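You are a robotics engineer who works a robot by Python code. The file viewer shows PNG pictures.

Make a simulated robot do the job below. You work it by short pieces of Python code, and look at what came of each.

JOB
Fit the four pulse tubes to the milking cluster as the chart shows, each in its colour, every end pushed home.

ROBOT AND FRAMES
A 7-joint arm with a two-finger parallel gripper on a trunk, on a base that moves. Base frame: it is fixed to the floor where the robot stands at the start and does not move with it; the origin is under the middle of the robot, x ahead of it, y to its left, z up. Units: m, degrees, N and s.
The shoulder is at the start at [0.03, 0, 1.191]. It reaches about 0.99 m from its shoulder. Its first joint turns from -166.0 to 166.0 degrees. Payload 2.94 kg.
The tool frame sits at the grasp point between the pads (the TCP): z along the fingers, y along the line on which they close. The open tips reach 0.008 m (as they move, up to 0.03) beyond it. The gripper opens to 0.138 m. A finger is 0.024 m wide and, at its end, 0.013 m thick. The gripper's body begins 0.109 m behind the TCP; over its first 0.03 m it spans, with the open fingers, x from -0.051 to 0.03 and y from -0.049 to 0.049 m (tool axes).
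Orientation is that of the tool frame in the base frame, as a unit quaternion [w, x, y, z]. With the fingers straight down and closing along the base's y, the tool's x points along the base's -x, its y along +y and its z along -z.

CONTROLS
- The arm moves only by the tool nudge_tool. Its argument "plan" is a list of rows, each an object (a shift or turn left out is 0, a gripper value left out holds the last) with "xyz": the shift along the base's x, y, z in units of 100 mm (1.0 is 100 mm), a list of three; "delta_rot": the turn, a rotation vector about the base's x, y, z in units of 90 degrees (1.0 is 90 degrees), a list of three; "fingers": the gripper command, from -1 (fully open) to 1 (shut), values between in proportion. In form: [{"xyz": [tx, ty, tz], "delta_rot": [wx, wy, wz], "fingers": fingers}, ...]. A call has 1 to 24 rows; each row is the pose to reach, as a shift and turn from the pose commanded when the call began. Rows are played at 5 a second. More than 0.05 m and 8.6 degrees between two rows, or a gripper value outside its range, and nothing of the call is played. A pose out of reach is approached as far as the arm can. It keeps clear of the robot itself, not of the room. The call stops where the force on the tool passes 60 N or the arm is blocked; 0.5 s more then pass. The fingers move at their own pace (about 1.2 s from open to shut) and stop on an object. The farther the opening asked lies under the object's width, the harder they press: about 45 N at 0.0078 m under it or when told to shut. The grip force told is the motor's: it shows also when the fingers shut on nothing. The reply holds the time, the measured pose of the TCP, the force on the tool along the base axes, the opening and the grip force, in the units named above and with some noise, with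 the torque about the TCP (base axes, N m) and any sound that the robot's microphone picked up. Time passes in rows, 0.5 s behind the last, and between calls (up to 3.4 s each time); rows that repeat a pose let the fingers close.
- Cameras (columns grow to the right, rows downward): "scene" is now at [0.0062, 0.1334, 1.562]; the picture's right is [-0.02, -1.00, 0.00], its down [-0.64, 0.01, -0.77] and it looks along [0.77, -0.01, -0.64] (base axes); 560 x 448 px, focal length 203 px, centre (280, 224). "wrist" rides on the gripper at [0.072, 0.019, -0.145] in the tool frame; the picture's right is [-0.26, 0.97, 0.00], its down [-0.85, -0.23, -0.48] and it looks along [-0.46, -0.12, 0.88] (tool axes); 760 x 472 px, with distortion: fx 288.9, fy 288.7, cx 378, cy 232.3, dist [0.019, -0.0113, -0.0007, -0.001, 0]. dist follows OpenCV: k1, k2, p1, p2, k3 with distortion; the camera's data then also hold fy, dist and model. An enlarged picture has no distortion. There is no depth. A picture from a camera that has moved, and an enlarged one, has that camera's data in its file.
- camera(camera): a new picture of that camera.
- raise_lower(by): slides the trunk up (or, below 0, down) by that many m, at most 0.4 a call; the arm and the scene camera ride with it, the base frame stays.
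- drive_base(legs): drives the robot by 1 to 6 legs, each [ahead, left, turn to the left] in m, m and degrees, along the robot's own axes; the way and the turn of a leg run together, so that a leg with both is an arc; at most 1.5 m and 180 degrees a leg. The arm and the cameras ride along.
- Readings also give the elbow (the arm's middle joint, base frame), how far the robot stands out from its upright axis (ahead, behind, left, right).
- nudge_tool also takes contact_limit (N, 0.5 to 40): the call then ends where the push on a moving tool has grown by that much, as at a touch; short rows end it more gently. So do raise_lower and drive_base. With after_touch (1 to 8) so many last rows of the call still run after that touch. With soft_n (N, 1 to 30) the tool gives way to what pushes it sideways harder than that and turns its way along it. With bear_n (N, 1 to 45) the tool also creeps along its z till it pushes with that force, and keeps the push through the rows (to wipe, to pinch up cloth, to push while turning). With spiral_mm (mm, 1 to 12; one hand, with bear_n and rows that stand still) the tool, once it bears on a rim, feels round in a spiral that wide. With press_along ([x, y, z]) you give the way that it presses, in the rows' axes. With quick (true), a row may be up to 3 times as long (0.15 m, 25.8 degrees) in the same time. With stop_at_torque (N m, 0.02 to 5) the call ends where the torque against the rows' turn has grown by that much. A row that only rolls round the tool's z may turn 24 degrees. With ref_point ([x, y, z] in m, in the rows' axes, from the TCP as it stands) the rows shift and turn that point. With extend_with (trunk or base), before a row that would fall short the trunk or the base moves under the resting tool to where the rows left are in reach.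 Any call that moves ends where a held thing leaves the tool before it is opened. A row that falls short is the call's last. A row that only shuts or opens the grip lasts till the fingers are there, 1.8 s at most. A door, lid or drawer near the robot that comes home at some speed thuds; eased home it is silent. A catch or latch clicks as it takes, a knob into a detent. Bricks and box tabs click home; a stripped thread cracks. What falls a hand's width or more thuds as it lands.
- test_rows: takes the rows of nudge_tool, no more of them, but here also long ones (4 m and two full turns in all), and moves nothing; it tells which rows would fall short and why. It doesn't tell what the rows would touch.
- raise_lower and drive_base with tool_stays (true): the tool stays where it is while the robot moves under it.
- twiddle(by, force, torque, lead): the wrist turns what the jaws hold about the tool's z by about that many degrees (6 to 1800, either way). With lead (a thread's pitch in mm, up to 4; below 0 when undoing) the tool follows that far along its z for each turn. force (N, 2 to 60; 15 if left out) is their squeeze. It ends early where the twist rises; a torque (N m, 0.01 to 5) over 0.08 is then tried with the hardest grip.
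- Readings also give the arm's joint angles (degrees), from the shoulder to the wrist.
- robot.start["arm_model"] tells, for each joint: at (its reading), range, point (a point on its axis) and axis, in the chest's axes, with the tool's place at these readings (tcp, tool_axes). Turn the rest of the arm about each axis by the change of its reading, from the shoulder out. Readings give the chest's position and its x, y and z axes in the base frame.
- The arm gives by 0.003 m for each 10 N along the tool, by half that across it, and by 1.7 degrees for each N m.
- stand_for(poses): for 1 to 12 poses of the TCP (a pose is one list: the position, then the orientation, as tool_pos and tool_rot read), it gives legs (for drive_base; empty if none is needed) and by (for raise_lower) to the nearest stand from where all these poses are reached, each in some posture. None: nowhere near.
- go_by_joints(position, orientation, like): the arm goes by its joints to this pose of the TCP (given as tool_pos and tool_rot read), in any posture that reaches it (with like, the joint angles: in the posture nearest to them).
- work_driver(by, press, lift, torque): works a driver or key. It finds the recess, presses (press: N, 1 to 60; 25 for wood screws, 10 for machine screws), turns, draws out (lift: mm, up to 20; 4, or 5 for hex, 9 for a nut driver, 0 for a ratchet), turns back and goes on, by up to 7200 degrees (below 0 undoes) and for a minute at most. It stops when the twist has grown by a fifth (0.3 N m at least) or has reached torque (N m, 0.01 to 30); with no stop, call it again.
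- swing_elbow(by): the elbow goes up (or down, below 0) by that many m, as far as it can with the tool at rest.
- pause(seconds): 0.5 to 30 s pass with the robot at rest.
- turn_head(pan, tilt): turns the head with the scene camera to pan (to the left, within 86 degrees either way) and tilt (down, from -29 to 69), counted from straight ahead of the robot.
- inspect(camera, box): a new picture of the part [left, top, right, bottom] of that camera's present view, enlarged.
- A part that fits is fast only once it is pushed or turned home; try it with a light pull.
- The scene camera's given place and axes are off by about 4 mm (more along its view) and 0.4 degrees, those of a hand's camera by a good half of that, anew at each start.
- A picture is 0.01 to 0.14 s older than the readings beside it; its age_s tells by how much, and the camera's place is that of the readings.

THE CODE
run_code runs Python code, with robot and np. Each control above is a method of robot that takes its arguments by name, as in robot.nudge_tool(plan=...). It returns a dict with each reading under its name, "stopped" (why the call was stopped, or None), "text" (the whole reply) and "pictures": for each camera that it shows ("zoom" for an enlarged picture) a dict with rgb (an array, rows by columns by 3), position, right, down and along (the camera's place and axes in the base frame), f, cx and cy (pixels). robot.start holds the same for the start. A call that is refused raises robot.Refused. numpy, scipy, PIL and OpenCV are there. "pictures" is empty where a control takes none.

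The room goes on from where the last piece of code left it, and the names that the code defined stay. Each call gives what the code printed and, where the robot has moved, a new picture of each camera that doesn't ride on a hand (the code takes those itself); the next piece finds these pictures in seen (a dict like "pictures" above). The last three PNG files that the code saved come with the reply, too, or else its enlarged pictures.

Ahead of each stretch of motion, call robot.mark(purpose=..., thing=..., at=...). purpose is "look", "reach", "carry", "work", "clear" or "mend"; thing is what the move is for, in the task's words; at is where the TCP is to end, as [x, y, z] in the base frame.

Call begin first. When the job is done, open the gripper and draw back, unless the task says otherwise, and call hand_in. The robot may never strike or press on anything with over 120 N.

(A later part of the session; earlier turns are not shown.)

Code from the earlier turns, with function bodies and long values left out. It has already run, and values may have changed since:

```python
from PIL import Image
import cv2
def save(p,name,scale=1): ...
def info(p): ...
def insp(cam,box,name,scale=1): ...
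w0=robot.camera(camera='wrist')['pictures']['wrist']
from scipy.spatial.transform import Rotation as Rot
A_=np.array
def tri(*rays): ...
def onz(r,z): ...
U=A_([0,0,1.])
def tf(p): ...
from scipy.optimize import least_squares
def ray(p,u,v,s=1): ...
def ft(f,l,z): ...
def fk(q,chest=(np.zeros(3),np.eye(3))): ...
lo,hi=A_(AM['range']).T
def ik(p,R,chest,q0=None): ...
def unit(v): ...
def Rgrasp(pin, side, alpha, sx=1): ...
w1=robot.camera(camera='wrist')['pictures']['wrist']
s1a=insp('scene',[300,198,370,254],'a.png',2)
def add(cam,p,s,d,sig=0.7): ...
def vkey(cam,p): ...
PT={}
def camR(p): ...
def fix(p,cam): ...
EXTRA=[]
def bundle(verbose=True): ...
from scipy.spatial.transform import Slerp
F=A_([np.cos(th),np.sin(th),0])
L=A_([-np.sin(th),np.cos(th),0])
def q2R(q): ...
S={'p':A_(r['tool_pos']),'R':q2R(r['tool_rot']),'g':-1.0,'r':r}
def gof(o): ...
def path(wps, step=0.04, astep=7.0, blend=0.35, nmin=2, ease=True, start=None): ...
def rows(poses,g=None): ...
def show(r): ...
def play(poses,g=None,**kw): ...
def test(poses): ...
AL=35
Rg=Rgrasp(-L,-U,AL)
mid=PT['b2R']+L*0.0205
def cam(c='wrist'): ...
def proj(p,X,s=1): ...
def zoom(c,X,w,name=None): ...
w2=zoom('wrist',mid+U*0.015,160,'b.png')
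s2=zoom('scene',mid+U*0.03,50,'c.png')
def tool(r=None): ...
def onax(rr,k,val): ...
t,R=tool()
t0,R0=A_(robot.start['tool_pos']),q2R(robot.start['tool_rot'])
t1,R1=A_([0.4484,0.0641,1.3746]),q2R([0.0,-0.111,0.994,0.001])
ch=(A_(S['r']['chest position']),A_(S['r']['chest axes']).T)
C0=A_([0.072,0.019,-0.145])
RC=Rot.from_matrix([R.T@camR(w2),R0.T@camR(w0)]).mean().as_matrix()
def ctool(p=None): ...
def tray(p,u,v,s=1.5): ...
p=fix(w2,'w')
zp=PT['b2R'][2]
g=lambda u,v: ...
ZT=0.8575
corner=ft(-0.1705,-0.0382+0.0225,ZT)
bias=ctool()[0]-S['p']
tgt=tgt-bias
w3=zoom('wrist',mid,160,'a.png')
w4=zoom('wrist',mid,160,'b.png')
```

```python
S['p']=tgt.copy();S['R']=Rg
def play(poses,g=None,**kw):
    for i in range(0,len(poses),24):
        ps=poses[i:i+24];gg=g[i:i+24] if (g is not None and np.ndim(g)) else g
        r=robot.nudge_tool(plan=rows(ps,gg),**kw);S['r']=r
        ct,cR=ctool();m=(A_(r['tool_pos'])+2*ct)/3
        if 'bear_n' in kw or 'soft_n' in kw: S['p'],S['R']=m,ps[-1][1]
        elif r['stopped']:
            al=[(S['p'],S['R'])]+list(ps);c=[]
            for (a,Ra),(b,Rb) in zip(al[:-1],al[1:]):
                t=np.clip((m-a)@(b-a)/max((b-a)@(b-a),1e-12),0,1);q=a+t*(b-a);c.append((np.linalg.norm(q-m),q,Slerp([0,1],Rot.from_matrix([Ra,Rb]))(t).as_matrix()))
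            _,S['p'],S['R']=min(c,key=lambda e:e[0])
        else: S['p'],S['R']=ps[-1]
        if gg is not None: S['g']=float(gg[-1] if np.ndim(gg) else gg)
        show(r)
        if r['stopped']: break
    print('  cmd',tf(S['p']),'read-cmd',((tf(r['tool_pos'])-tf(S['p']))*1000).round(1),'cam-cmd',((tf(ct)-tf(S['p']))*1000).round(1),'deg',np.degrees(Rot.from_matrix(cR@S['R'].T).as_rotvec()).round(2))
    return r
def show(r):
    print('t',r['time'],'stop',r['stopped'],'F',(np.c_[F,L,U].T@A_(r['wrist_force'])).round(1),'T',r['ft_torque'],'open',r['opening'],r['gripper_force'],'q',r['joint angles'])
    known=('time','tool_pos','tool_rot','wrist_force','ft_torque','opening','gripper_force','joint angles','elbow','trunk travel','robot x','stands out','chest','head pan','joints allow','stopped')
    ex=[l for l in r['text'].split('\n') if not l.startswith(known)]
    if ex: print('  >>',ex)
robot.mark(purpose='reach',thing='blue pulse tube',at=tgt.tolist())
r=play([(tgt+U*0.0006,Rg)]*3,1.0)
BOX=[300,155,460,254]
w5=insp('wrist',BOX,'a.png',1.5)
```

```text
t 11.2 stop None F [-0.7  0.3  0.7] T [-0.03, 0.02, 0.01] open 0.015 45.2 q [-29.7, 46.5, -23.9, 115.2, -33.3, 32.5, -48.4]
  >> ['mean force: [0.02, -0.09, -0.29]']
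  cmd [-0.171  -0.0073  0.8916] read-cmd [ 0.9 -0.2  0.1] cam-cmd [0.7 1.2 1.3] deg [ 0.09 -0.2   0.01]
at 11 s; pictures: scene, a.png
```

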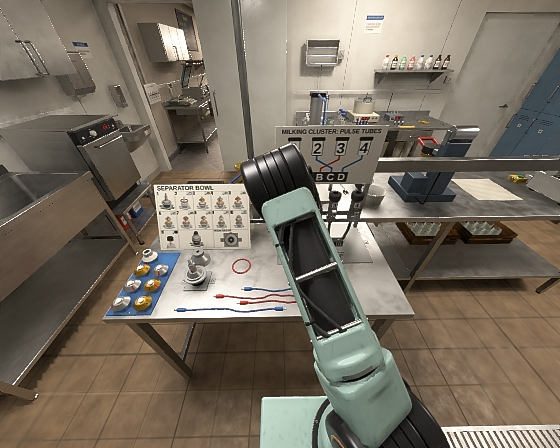

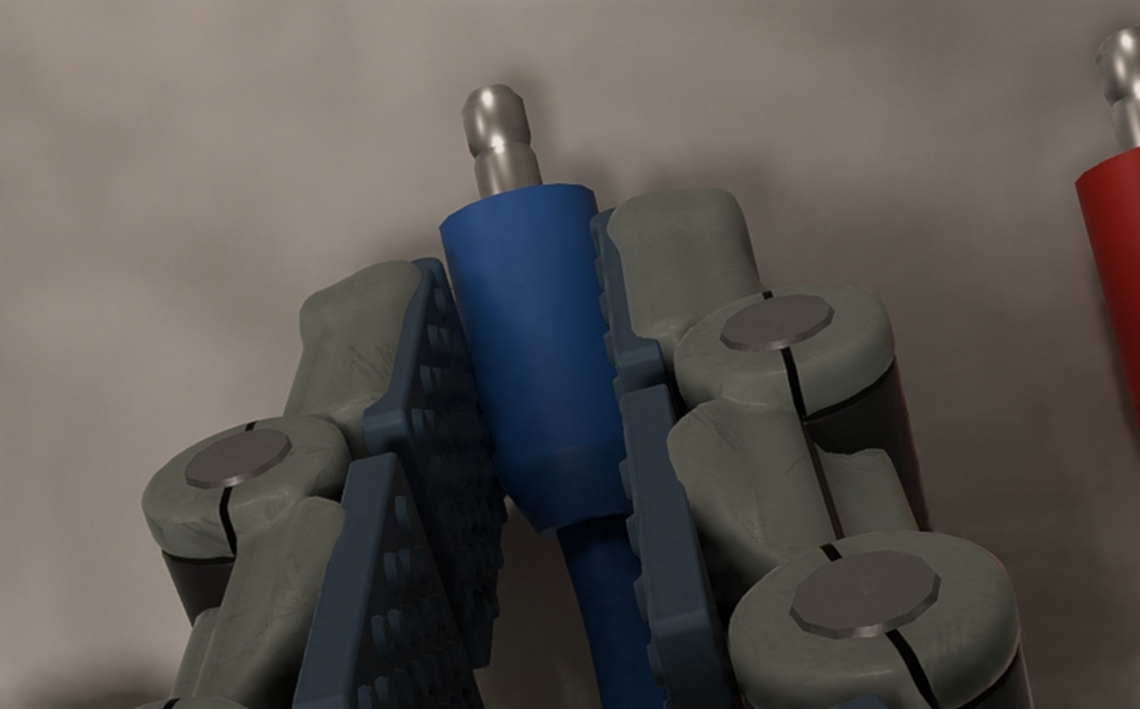

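```python
def inhand(p,ball,fL,fR,s=1.5,dia=0.0149):
    o,a=tray(p,*fL,s);_,b=tray(p,*fR,s);ang=np.arccos(a@b);d=dia/2/np.sin(ang/2);face=o+unit(a+b)*d
    print('face',face*1000,'ball on y=0',onax(tray(p,*ball,s),1,0)*1000)
    return face
face=inhand(w5,(496,118),(440,226),(595,191))
print('by table',Rg.T@(ft(-0.1705,-0.0382,0.865)-S['p'])*1000)
al=np.radians(AL);pin_t=A_([np.cos(al),0,np.sin(al)]);up_t=A_([np.sin(al),0,-np.cos(al)])
print('axis above corner',(face-A_([-0.012,0,0.030]))@up_t,'ahead',(face-A_([-0.012,0,0.030]))@pin_t)
Rins=Rgrasp(-U,F,AL)
sl=Slerp([0,1],Rot.from_matrix([Rg,Rins]))
def at(pt,R,loc): return (A_(pt)-R@loc,R)
wps=[at(ft(-0.17,-0.03,0.90),sl(0.05).as_matrix(),face),at(ft(-0.15,0.02,1.0),sl(0.5).as_matrix(),face)]
full=wps+[at(ft(-0.05,0.01,1.02),sl(0.85).as_matrix(),face),at(PT['D']+U*0.03,Rins,face)]
test(path(full))
robot.mark(purpose='carry',thing='blue pulse tube',at=full[-1][0].tolist())
r=play(path(wps,step=0.03))
save(cam(),'a.png',1.5)
s3=insp('scene',[230,190,380,310],'b.png',2)
```

```text
face [11.1635 -0.4496 39.072 ] ball on y=0 [20.0498  0.     38.9982]
by table [10.0642 -0.4871 39.57  ]
axis above corner 0.0058546627560988555 ahead 0.02417787707275606
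every row is in reach
t 13.9 stop None F [ 0.3 -0.9 -0.2] T [-0.06, 0.04, -0.02] open 0.015 44.7 q [-14.2, 10.5, -17.8, 130.4, -6.1, 18.7, -44.2]
  cmd [-0.1568  0.0328  1.038 ] read-cmd [ 0.4 -0.8  1.6] cam-cmd [ 2.4  2.5 -0.1] deg [0.   0.21 0.  ]
at 15 s; pictures: scene, a.png, b.png
```

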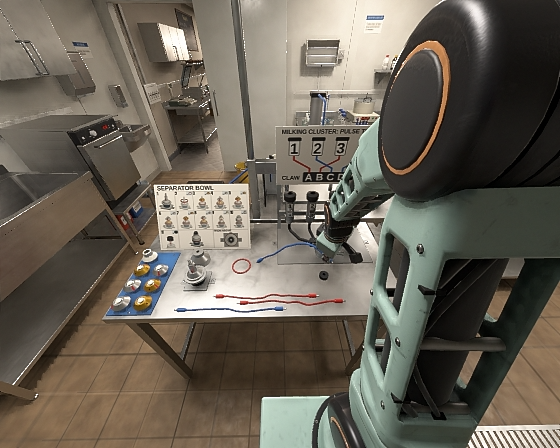

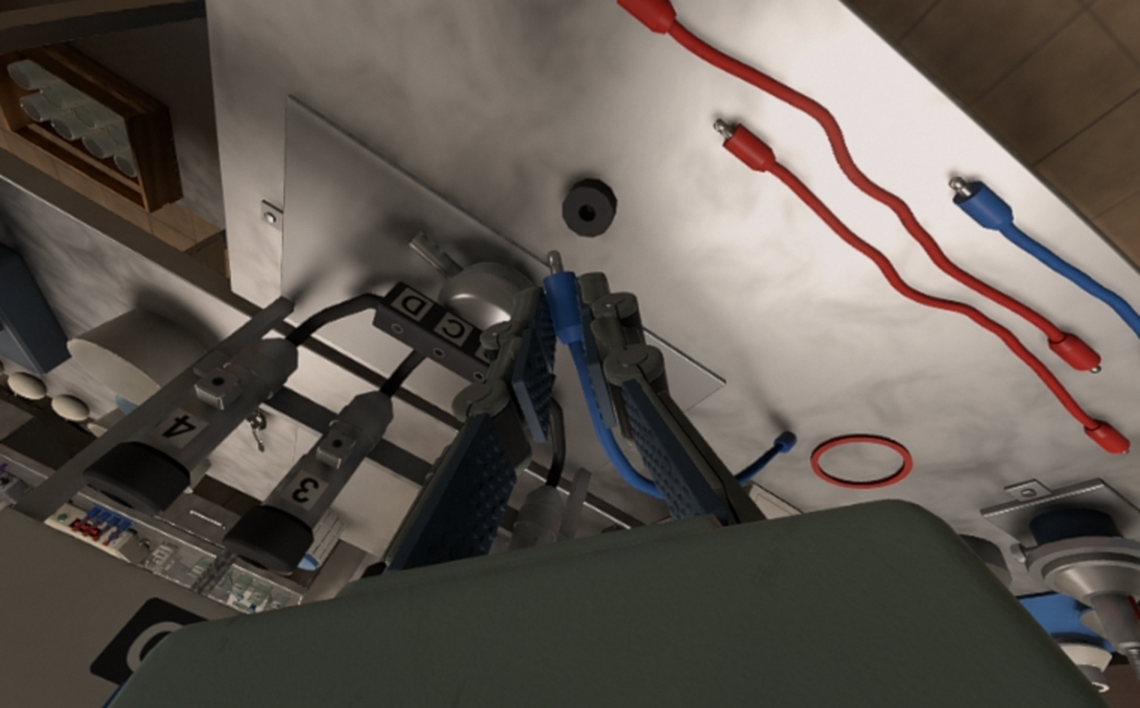

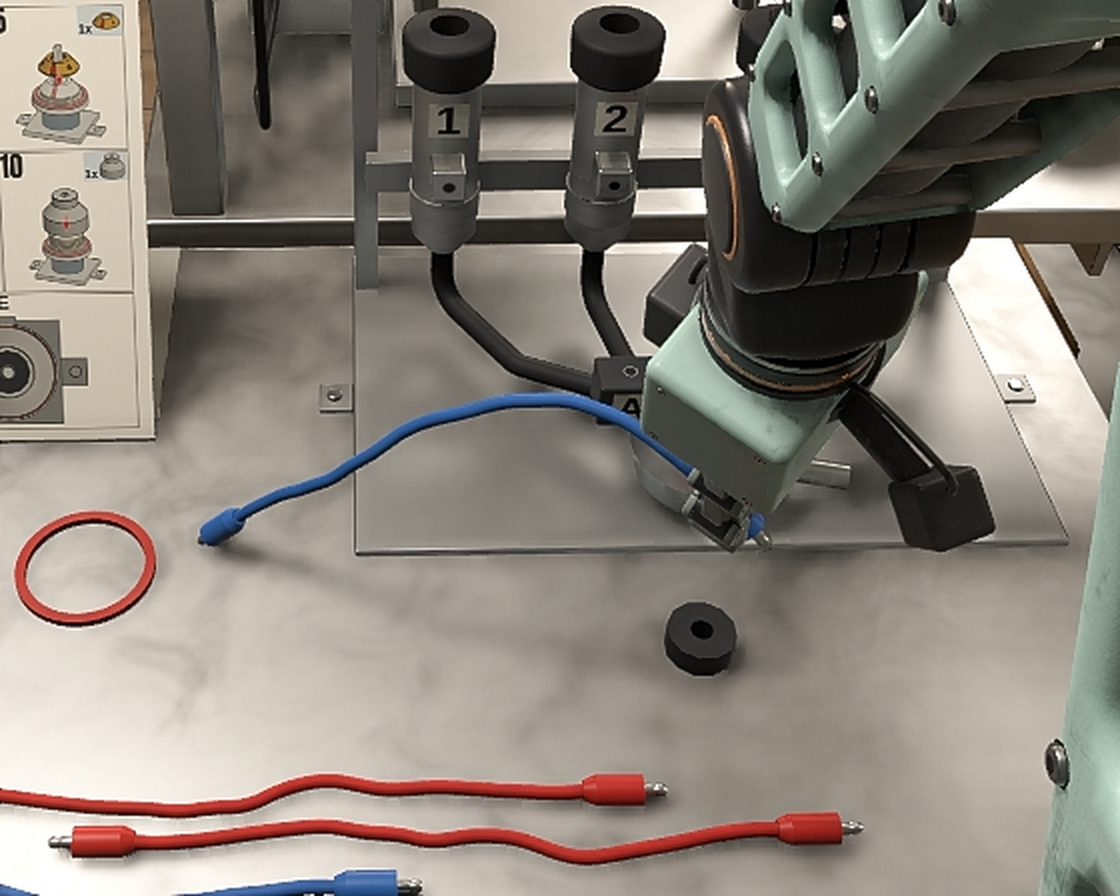

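```python
w6=insp('wrist',BOX,'a.png',1.5)
w7=insp('wrist',[450,260,610,359],'b.png',1.5)
s4=insp('scene',[248,215,338,287],'c.png',2)
w8=insp('wrist',[100,215,260,314],'d0.jpg',1.5)
```

```text
at 17 s; pictures: a.png, b.png, c.png
```

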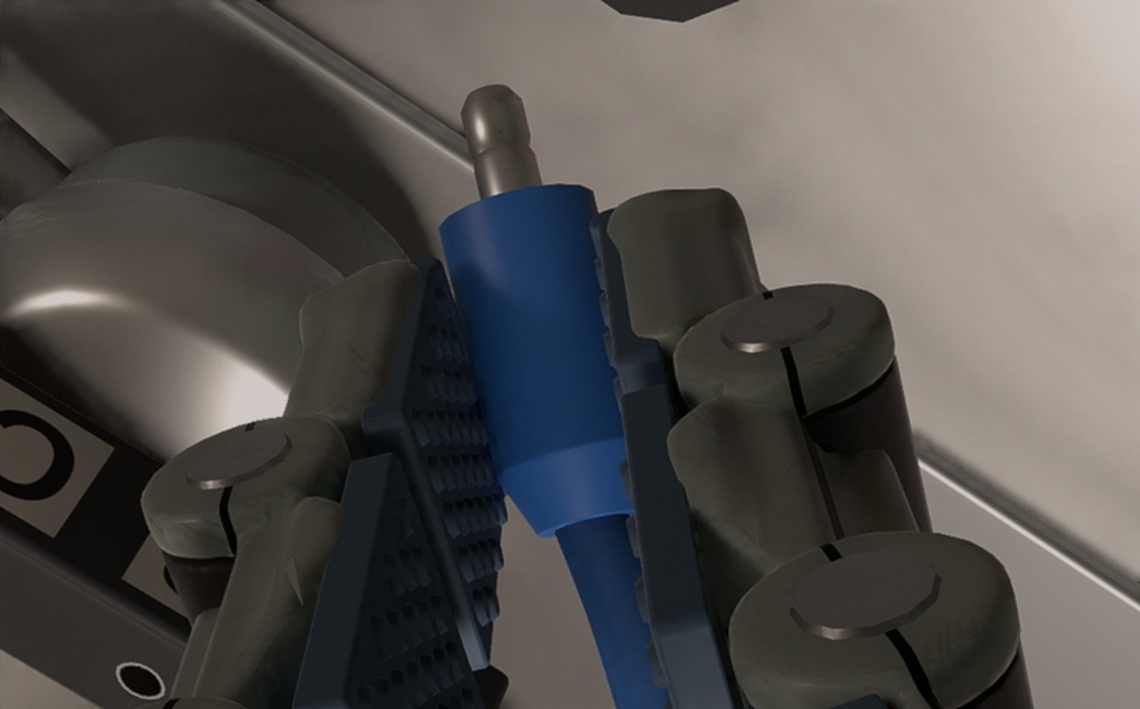

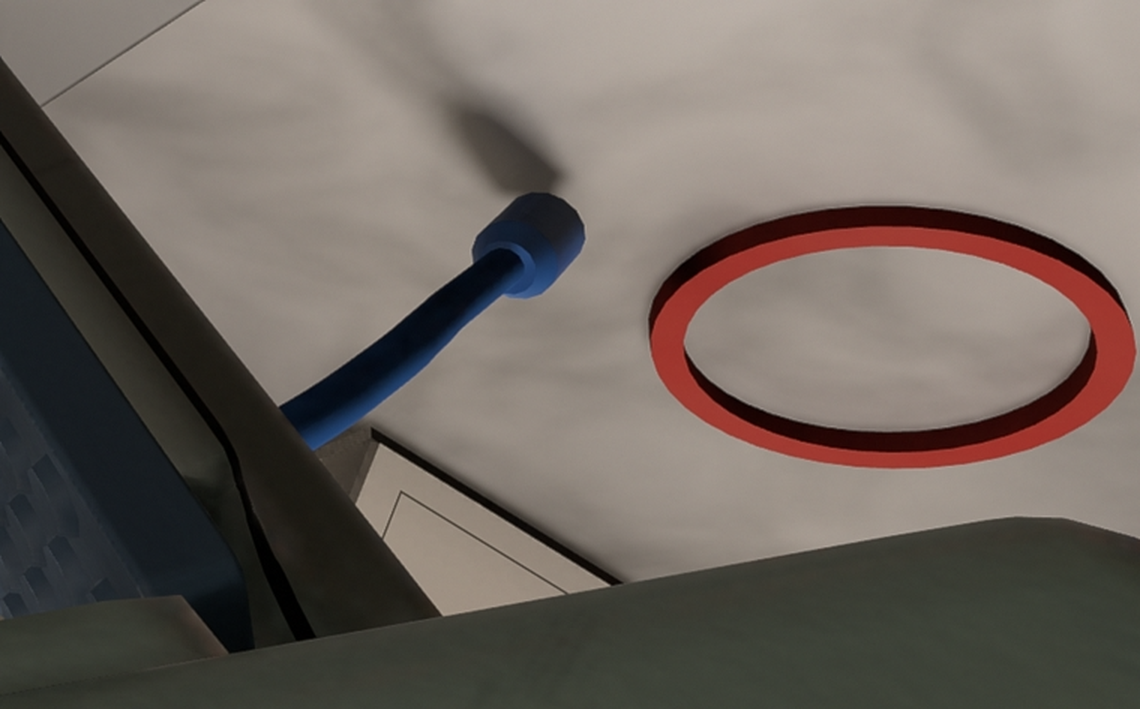

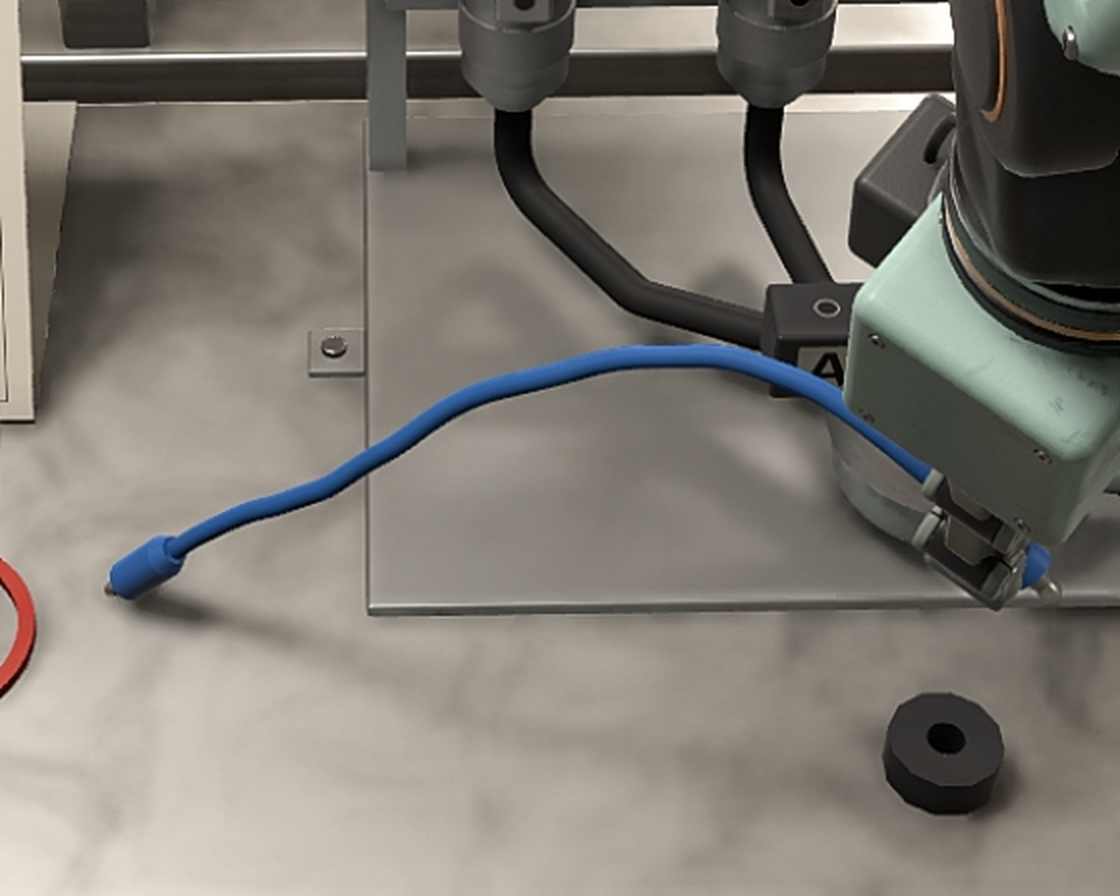

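```python
def R2(c,p,u,v): return ray(fix(p,c),u,v,2 if c=='s' else 1.5)
fb,e1=tri(R2('s',s4,172,549),R2('w',w7,506,268));ff,e2=tri(R2('s',s4,124,581),R2('w',w7,544,231))
print(tf(fb),e1,tf(ff),e2,np.linalg.norm(fb-ff))
t,Rc=S['p'],S['R']
o,d=tray(w6,496,118);b,e=tri((t+Rc@o,Rc@d),R2('s',s4,1050,593));print('ball in tool',Rc.T@(b-t)*1000,e,(face+0.009*pin_t)*1000)
T3=np.c_[F,L,U]
print('exit dir',T3.T@(-Rc@pin_t),'back',tf(t+Rc@(face-0.03*pin_t)))
from scipy.optimize import minimize
def rod(p0,d0,Lg,mp,init,Ln=0.33,end=None,N=22,zt=ZT):
    # table frame; p0,d0: start and direction; mp: plug weight as tube length; end=(p,d) for a held end
    h=Ln/N
    def shape(x):
        D=x.reshape(-1,3);n=np.linalg.norm(D,axis=1,keepdims=True);D=D/n
        ln=np.r_[[h]*N,0.04];return D,n,ln,p0+np.cumsum(D*ln[:,None],0)
    def E(x):
        D,n,ln,P=shape(x);Da=np.r_[[d0],D];dd=np.diff(Da,axis=0);k=np.r_[2,[1]*(N-1),2]*Lg**3/h
        e=0.5*(k[:,None]*dd**2).sum();g=k[:,None]*dd;g[:-1]-=(k[:,None]*dd)[1:]
        m=np.r_[[h]*N,0.];m[-2]+=mp*0.5-h/2;m[-1]+=mp*0.5
        e+=(m*P[:,2]).sum();gP=np.zeros_like(P);gP[:,2]=m
        pen=np.minimum(P[:,2]-zt-0.004,0);e+=500*(pen**2).sum();gP[:,2]+=1000*pen
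        if end is not None:
            q=P[-2]-end[0];e+=500*q@q;gP[-2]+=1000*q;q=D[-1]-end[1];e+=q@q;g[-1]+=2*q
        g+=np.cumsum(gP[::-1],0)[::-1]*ln[:,None]
        g=(g-D*(g*D).sum(1,keepdims=True))/n
        return e*100,g.ravel()*100
    s=minimize(E,init.ravel(),jac=True,method='L-BFGS-B',options={'maxiter':5000,'ftol':1e-14})
    D,n,ln,P=shape(s.x);return np.r_[[p0],P],D
def ini(d0,hz,d1,N=22): return A_([unit((1-s)**2*A_(d0)+2*s*(1-s)*A_(hz)*2+s*s*A_(d1)) for s in np.linspace(0,1,N+1)])
p0=tf(t+Rc@(face-0.03*pin_t));d0=T3.T@(-Rc@pin_t)
im=np.array(Image.open('c.png'))
for (Lg,mp),col in zip([(0.12,0.1),(0.15,0.1),(0.18,0.1),(0.22,0.1)],[(255,0,0),(0,255,0),(255,255,0),(255,0,255)]):
    P,D=rod(p0,d0,Lg,mp,ini(d0,[0.3,1,0],[0,0.5,-1]));print(Lg,mp,P[-2],D[-1],P[:,2].max())
    for q in P: cv2.circle(im,tuple(proj(fix(s4,'s'),ft(*q),2).astype(int)),4,col,-1)
    P,D=rod(A_([0,0,0.988]),U,Lg,mp,ini(U,[0,1,0],[0,0.5,-1]));print('   from claw',P[-2],D[-1],P[:,2].max())
    P,D=rod(A_([0.083,0,1.008]),A_([-1.,0,0]),Lg,mp,ini([-1,0,0],[-1,0,-1],[-.5,0,-1]));print('   from cup',P[-2],D[-1],P[6])
Image.fromarray(im).save('a.png')
```

```text
[-0.0404  0.2772  0.8885] [0.04, 0.04] [-0.0344  0.2957  0.8653] [0.34, 0.34] 0.030232474007448565
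ball in tool [17.2963 -1.1201 48.0095] [0.28, 0.28] [18.5358 -0.4496 44.2342]
exit dir [0.3333 0.6667 0.6667] back [-0.14  0.04  1.02]
0.12 0.1 [-0.0163  0.2874  0.8808] [ 0.391   0.782  -0.4854] 1.0346774243689827
   from claw [0.     0.2464 0.8896] [ 0.      0.7082 -0.7061] 1.0372558492594568
   from cup [-0.207   0.      0.8647] [-0.9964  0.     -0.0851] [0.0017 0.     0.9731]
0.15 0.1 [-0.0181  0.2838  0.8892] [ 0.3217  0.6433 -0.6948] 1.0392355729597809
   from claw [0.     0.2324 0.8957] [ 0.      0.5228 -0.8525] 1.0448864926226984
   from cup [-0.2159  0.      0.8742] [-0.9468  0.     -0.3217] [-0.0027  0.      0.9834]
0.18 0.1 [-0.0199  0.2802  0.8923] [ 0.2853  0.5705 -0.7701] 1.0415478511449492
   from claw [0.     0.273  1.0523] [ 0.      0.943  -0.3327] 1.0865449542142378
   from cup [-0.2176  0.      0.8786] [-0.9027  0.     -0.4302] [-0.0043  0.      0.9884]
0.22 0.1 [0.0002 0.3205 1.0068] [ 0.4178  0.8355 -0.3569] 1.0579244350770485
   from claw [ 0.     -0.0001  1.318 ] [ 0.     -0.0004  1.    ] 1.3579999827698037
   from cup [-0.2179  0.      0.8812] [-0.8685  0.     -0.4957] [-0.0051  0.      0.9915]
at 17 s; pictures: a.png
```

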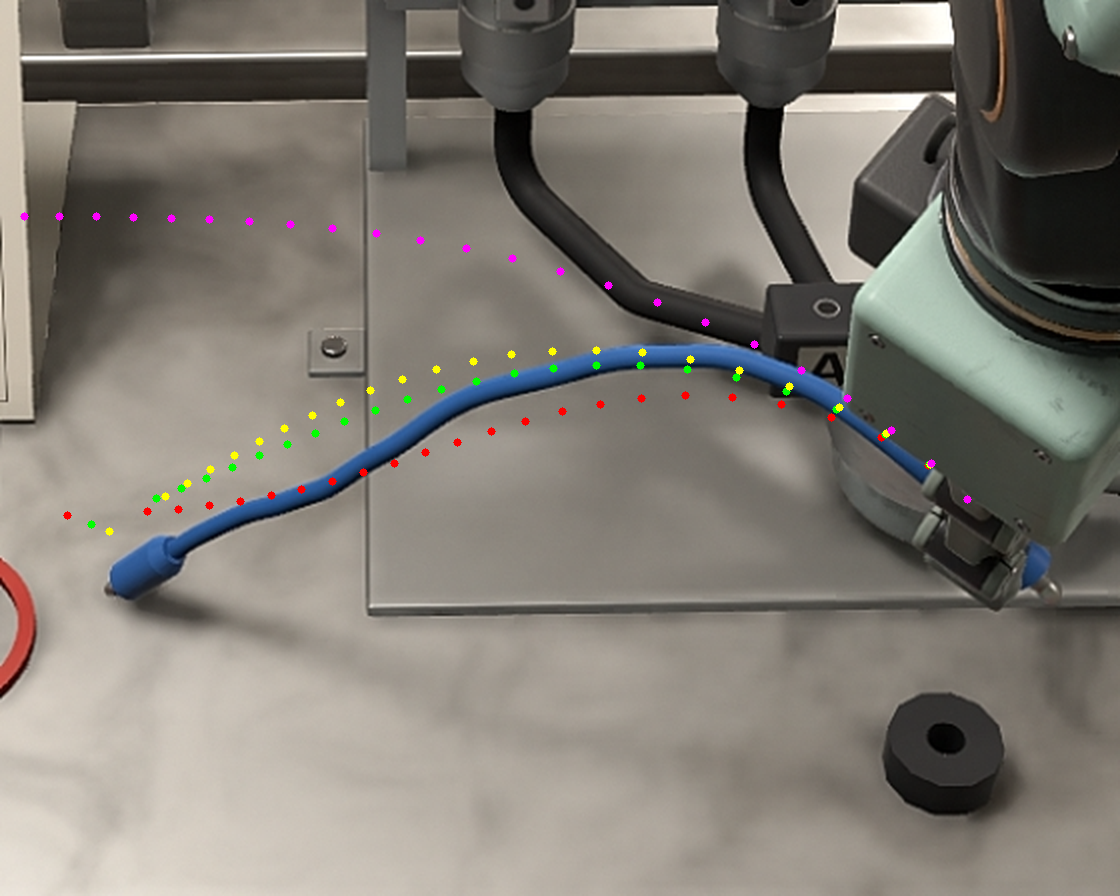

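```python
import matplotlib; matplotlib.use('Agg')
import matplotlib.pyplot as plt
fig,ax=plt.subplots(1,3,figsize=(16,6))
rng=np.random.default_rng(0)
for lc,lm,col in [(0.15,0.051,'r'),(0.05,-0.017,'b')]:
    found=[]
    for k in range(10):
        P,D=rod(A_([0.003,lm,0.988]),U,0.15,0.1,ini(U,unit(rng.normal(size=3))*2,[1,0,0]),end=(A_([0.083,lc,1.0075]),A_([1.,0,0])))
        if all(np.abs(P-Q).max()>0.01 for Q in found):
            found.append(P);print(lc,lm,P[11],(np.diff(D,axis=0)**2).sum())
            ls=['-','--',':','-.'][(len(found)-1)%4]
            ax[0].plot(P[:,0],P[:,2],col+ls);ax[1].plot(-P[:,1],P[:,2],col+ls);ax[2].plot(-P[:,1],P[:,0],col+ls)
for a in ax: a.set_aspect('equal');a.grid()
plt.tight_layout();plt.savefig('a.png',dpi=70)
```

```text
Traceback (most recent call last):
  File "code23", line 2, in <module>
    import matplotlib; matplotlib.use('Agg')
    ^^^^^^^^^^^^^^^^^
ModuleNotFoundError: No module named 'matplotlib'
at 17 s; pictures: none, as the robot has not moved
```

```python
def plot3(curves,name):
    im=np.full((520,1500,3),255,np.uint8);k=1000
    fs=[lambda P:np.c_[300+P[:,0]*k,500-(P[:,2]-0.85)*k],lambda P:np.c_[750-P[:,1]*k,500-(P[:,2]-0.85)*k],lambda P:np.c_[1250-P[:,1]*k,200-P[:,0]*k]]
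    for fn in fs:
        for l in (0.051,0.017,-0.017,-0.051): cv2.polylines(im,[fn(A_([[0,l,0.958],[0,l,0.988]])).astype(np.int32)],False,(120,120,120),12)
        for l in (0.15,0.05,-0.05,-0.15): cv2.polylines(im,[fn(A_([[0.113,l,1.0075],[0.083,l,1.0075]])).astype(np.int32)],False,(120,120,120),12)
        for P,col,w in curves: cv2.polylines(im,[fn(P).astype(np.int32)],False,col,w,cv2.LINE_AA)
    Image.fromarray(im).save(name)
rng=np.random.default_rng(0);cur=[]
for lc,lm,col in [(0.15,0.051,(255,0,0)),(0.05,-0.017,(0,0,255))]:
    found=[]
    for k in range(10):
        P,D=rod(A_([0.003,lm,0.988]),U,0.15,0.1,ini(U,unit(rng.normal(size=3))*2,[1,0,0]),end=(A_([0.083,lc,1.0075]),A_([1.,0,0])))
        if all(np.abs(P-Q).max()>0.01 for Q in found):
            found.append(P);print(lc,lm,P[11],(np.diff(D,axis=0)**2).sum());cur.append((P,col,len(found)*2-1))
plot3(cur,'a.png')
```

```text
0.15 0.051 [-0.0465  0.1341  1.0753] 0.9430337874036046
0.05 -0.017 [-0.0479  0.0596  1.0734] 1.132915406142773
0.05 -0.017 [ 0.1051 -0.0175  0.9699] 2.4820800645608556
at 17 s; pictures: a.png
```

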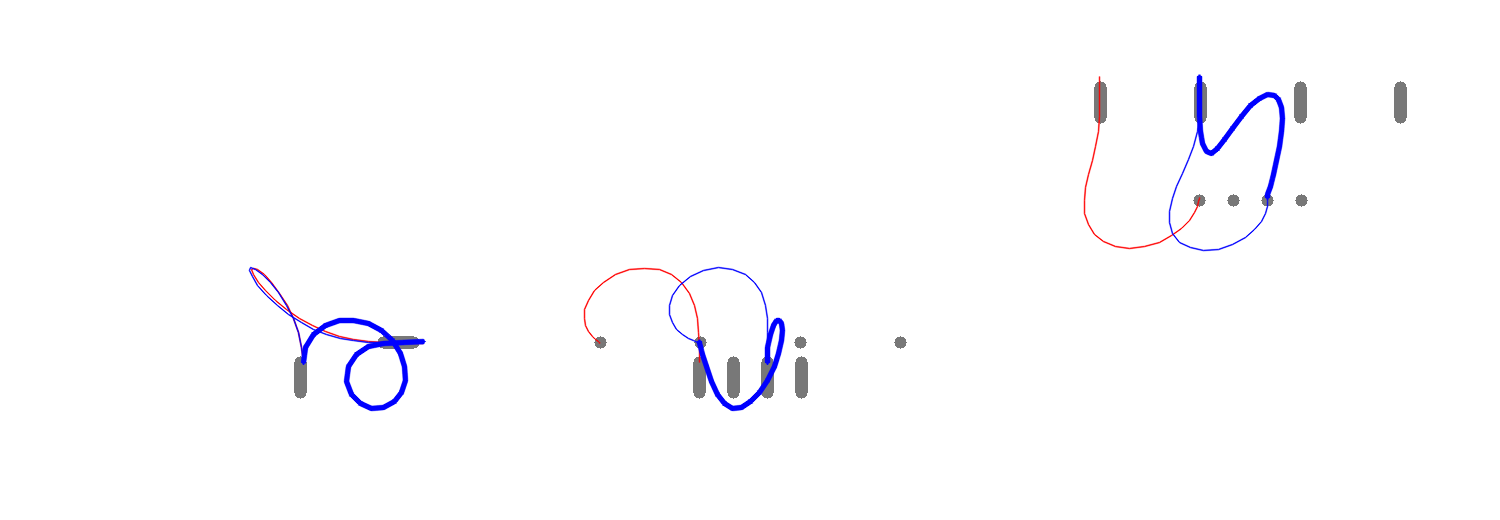

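```python
def V(f,l,u): return unit(f*F+l*L+u*U)
print('side now',T3.T@(-S['R']@up_t))
Rins=Rgrasp(-U,V(np.cos(np.radians(10)),np.sin(np.radians(10)),0),AL)
wps=[at(ft(-0.125,0.02,0.995),Rgrasp(-V(0,0.6,0.8),V(0.85,0.4,-0.3),AL),face),
     at(ft(-0.055,0.0,0.992),Rgrasp(-V(-0.17,0.33,0.93),V(0.97,0.22,0.1),AL),face),
     at(PT['C']+U*0.024,Rins,face)]
ps=path(wps,step=0.02,astep=5.5)
ch=(A_(S['r']['chest position']),A_(S['r']['chest axes']).T)
def sim(ps):
    q=A_(S['r']['joint angles']);ch=(A_(S['r']['chest position']),A_(S['r']['chest axes']).T)
    for p,R in ps:
        def res(x):
            pp,RR,_=fk(x,ch);return np.r_[(pp-p)*1000,np.degrees(Rot.from_matrix(RR@R.T).as_rotvec())*3,(x-q)*0.01]
        s=least_squares(res,np.clip(q,lo+.1,hi-.1),bounds=(lo,hi));q=s.x;print(q.round(0),round(np.linalg.norm(s.fun[:6]),1))
sim(ps);test(ps)
```

```text
side now [ 0.6667  0.3333 -0.6667]
[-14.  10. -18. 132.  -6.  16. -45.] 0.0
[-11.   9. -16. 135.  -4.  10. -47.] 0.0
[  1.   9.  -5. 139.  -3.   1. -49.] 0.0
[ 10.   9.   3. 142. -11.  -8. -42.] 0.0
[ 13.  11.   4. 144. -14. -16. -39.] 0.0
[ 15.  13.   4. 146. -15. -24. -37.] 0.0
[ 16.  16.   5. 147. -16. -32. -35.] 0.0
[ 18.  19.   5. 147. -16. -39. -33.] 0.0
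[ 19.  22.   5. 146. -16. -44. -30.] 0.0
[ 21.  25.   6. 144. -17. -46. -26.] 0.0
[ 23.  27.   7. 142. -19. -47. -22.] 0.0
[ 25.  28.   9. 139. -21. -45. -16.] 0.0
[ 28.  30.  10. 136. -24. -43. -11.] 0.0
[ 32.  31.  13. 131. -31. -37.  -2.] 0.0
[ 35.  32.  16. 128. -37. -33.   4.] 0.0
[ 37.  33.  18. 126. -40. -31.   8.] 0.0
every row is in reach
at 17 s; pictures: scene
```

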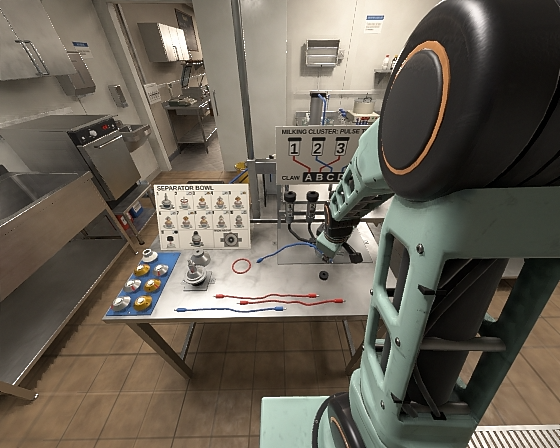

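```python
wps=[at(ft(-0.10,0.015,0.995),Rgrasp(-V(0,0.6,0.8),V(0.82,0.45,-0.33),AL),face),
     at(ft(-0.04,-0.005,0.992),Rgrasp(-V(-0.17,0.33,0.93),V(0.96,0.26,0.08),AL),face),
     at(PT['C']+U*0.024,Rins,face)]
ps=path(wps,step=0.02,astep=5.5)
robot.mark(purpose='carry',thing='blue pulse tube to claw port C',at=wps[-1][0].tolist())
r=play(ps)
save(cam(),'a.png',1.5)
w9=insp('wrist',[290,115,490,239],'b.png',1.5)
s5=zoom('scene',ft(-0.03,0.08,0.95),100,'c.png')
```

```text
t 21.1 stop None F [ 0.2 -0.8 -1.3] T [-0.05, 0.0, -0.04] open 0.015 44.9 q [62.0, 43.1, 47.9, 126.2, -14.8, -22.6, -29.9]
  cmd [-0.0222 -0.021   1.0132] read-cmd [ 1.5 -0.1  0.2] cam-cmd [ 1.6 -1.   0.5] deg [ 0.12 -0.06 -0.03]
at 22 s; pictures: scene, a.png, b.png, c.png
```

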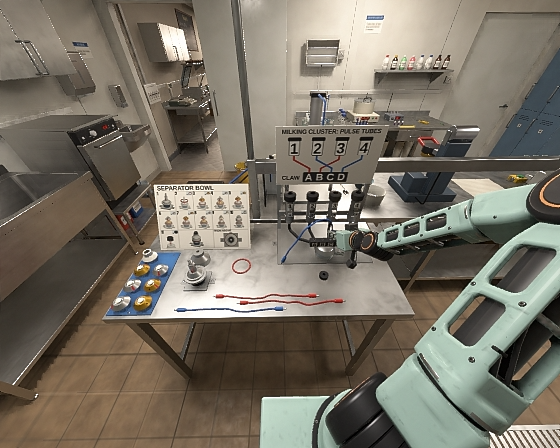

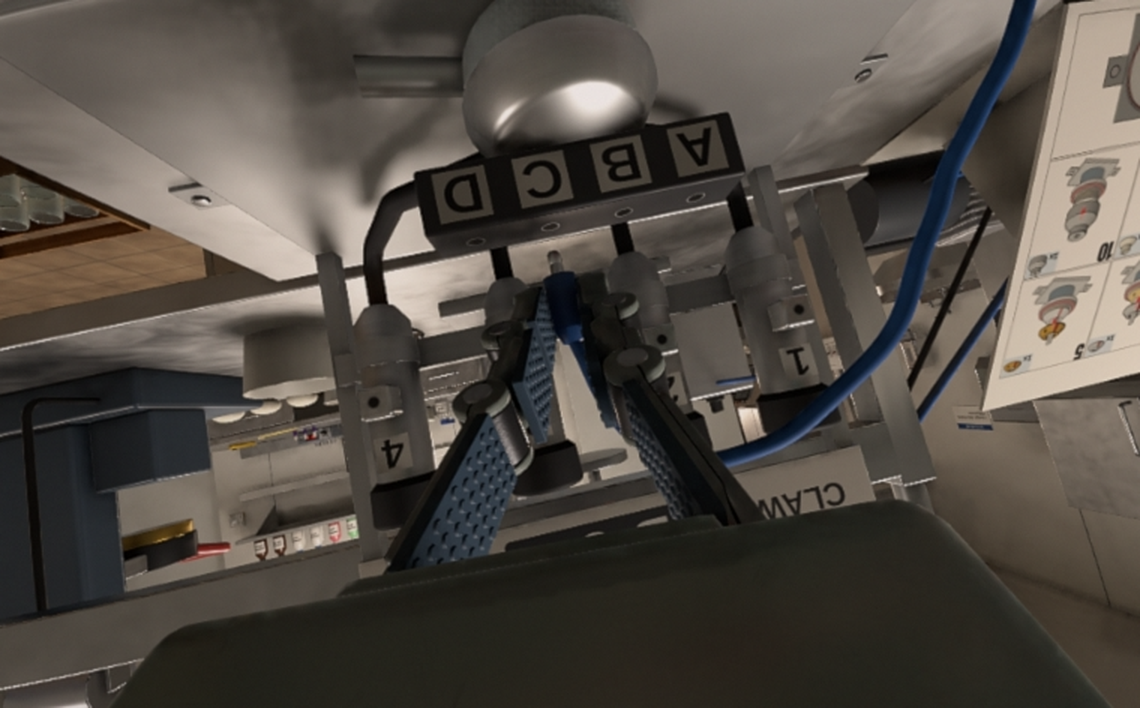

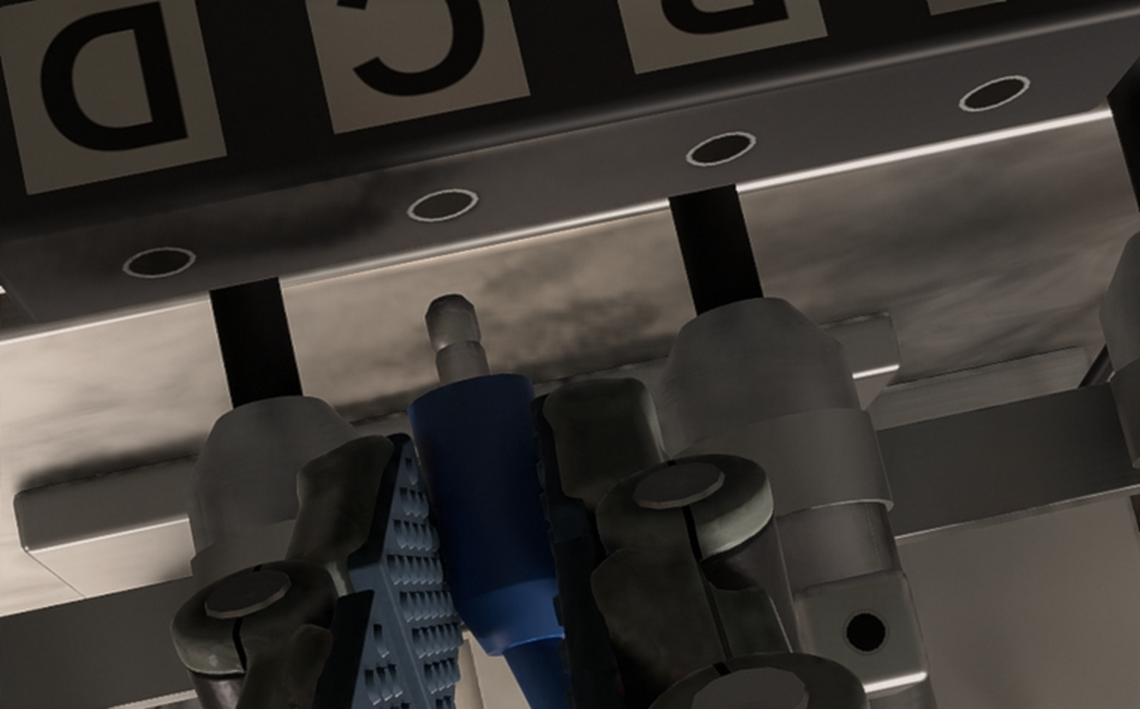

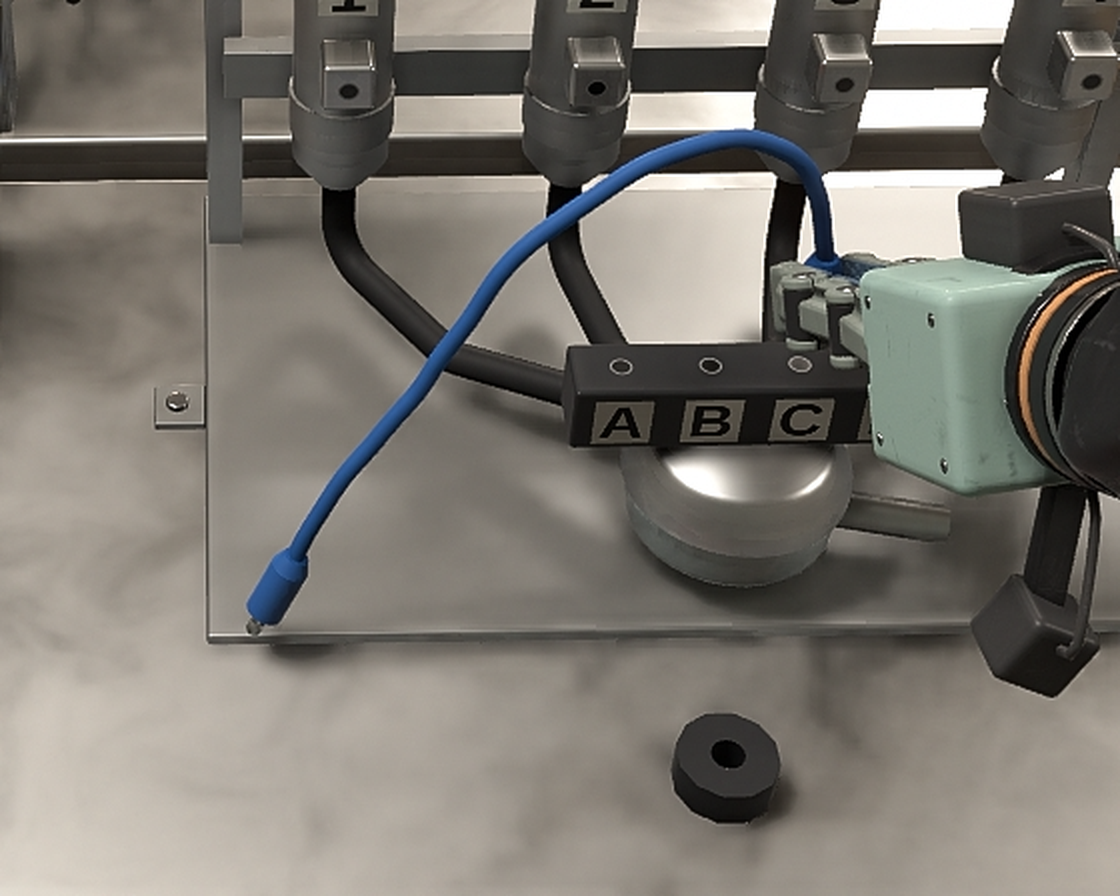

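```python
w10=insp('wrist',[200,220,330,301],'a.png',1.5)
w11=insp('wrist',[420,175,550,256],'b.png',1.5)
w12=insp('wrist',[290,115,490,239],'c.png',1.5)
print(w9['position'],w12['position'])
def blob(p,uv,s,rad,kind='dark'):
    g=cv2.GaussianBlur(p['rgb'].astype(np.float32).mean(2),(0,0),0.7);u,v=A_(uv)/s;rad=rad/s
    yy,xx=np.mgrid[:g.shape[0],:g.shape[1]]+0.5;m=(xx-u)**2+(yy-v)**2<rad**2
    if kind=='dark':
        lo_=g[int(v),int(u)];ring=m&((xx-u)**2+(yy-v)**2>(rad*0.85)**2);thr=(lo_+np.median(g[ring]))/2;b=(g<thr)&m
        n,lab=cv2.connectedComponents(b.astype(np.uint8));b=lab==lab[int(v),int(u)]
        return (xx[b].mean()*s,yy[b].mean()*s)
    thr=(np.median(g[m])+np.percentile(g[m],99))/2;b=(g>thr)&m
    e=cv2.fitEllipse(np.c_[xx[b],yy[b]].astype(np.float32));return (e[0][0]*s,e[0][1]*s)
for n,uv in {'D':(159,263),'C':(443,205),'B':(721,148),'A':(994,93)}.items(): print(n,blob(w9,uv,1.5,36,'ring'))
```

```text
[ 0.6565 -0.191   1.0376] [ 0.6566 -0.1909  1.0376]
D (160.15773010253906, 270.1700134277344)
C (442.8086242675781, 205.41334533691406)
B (721.0067596435547, 149.15607833862305)
A (994.6250610351562, 93.75416564941406)
at 24 s; pictures: a.png, b.png, c.png
```

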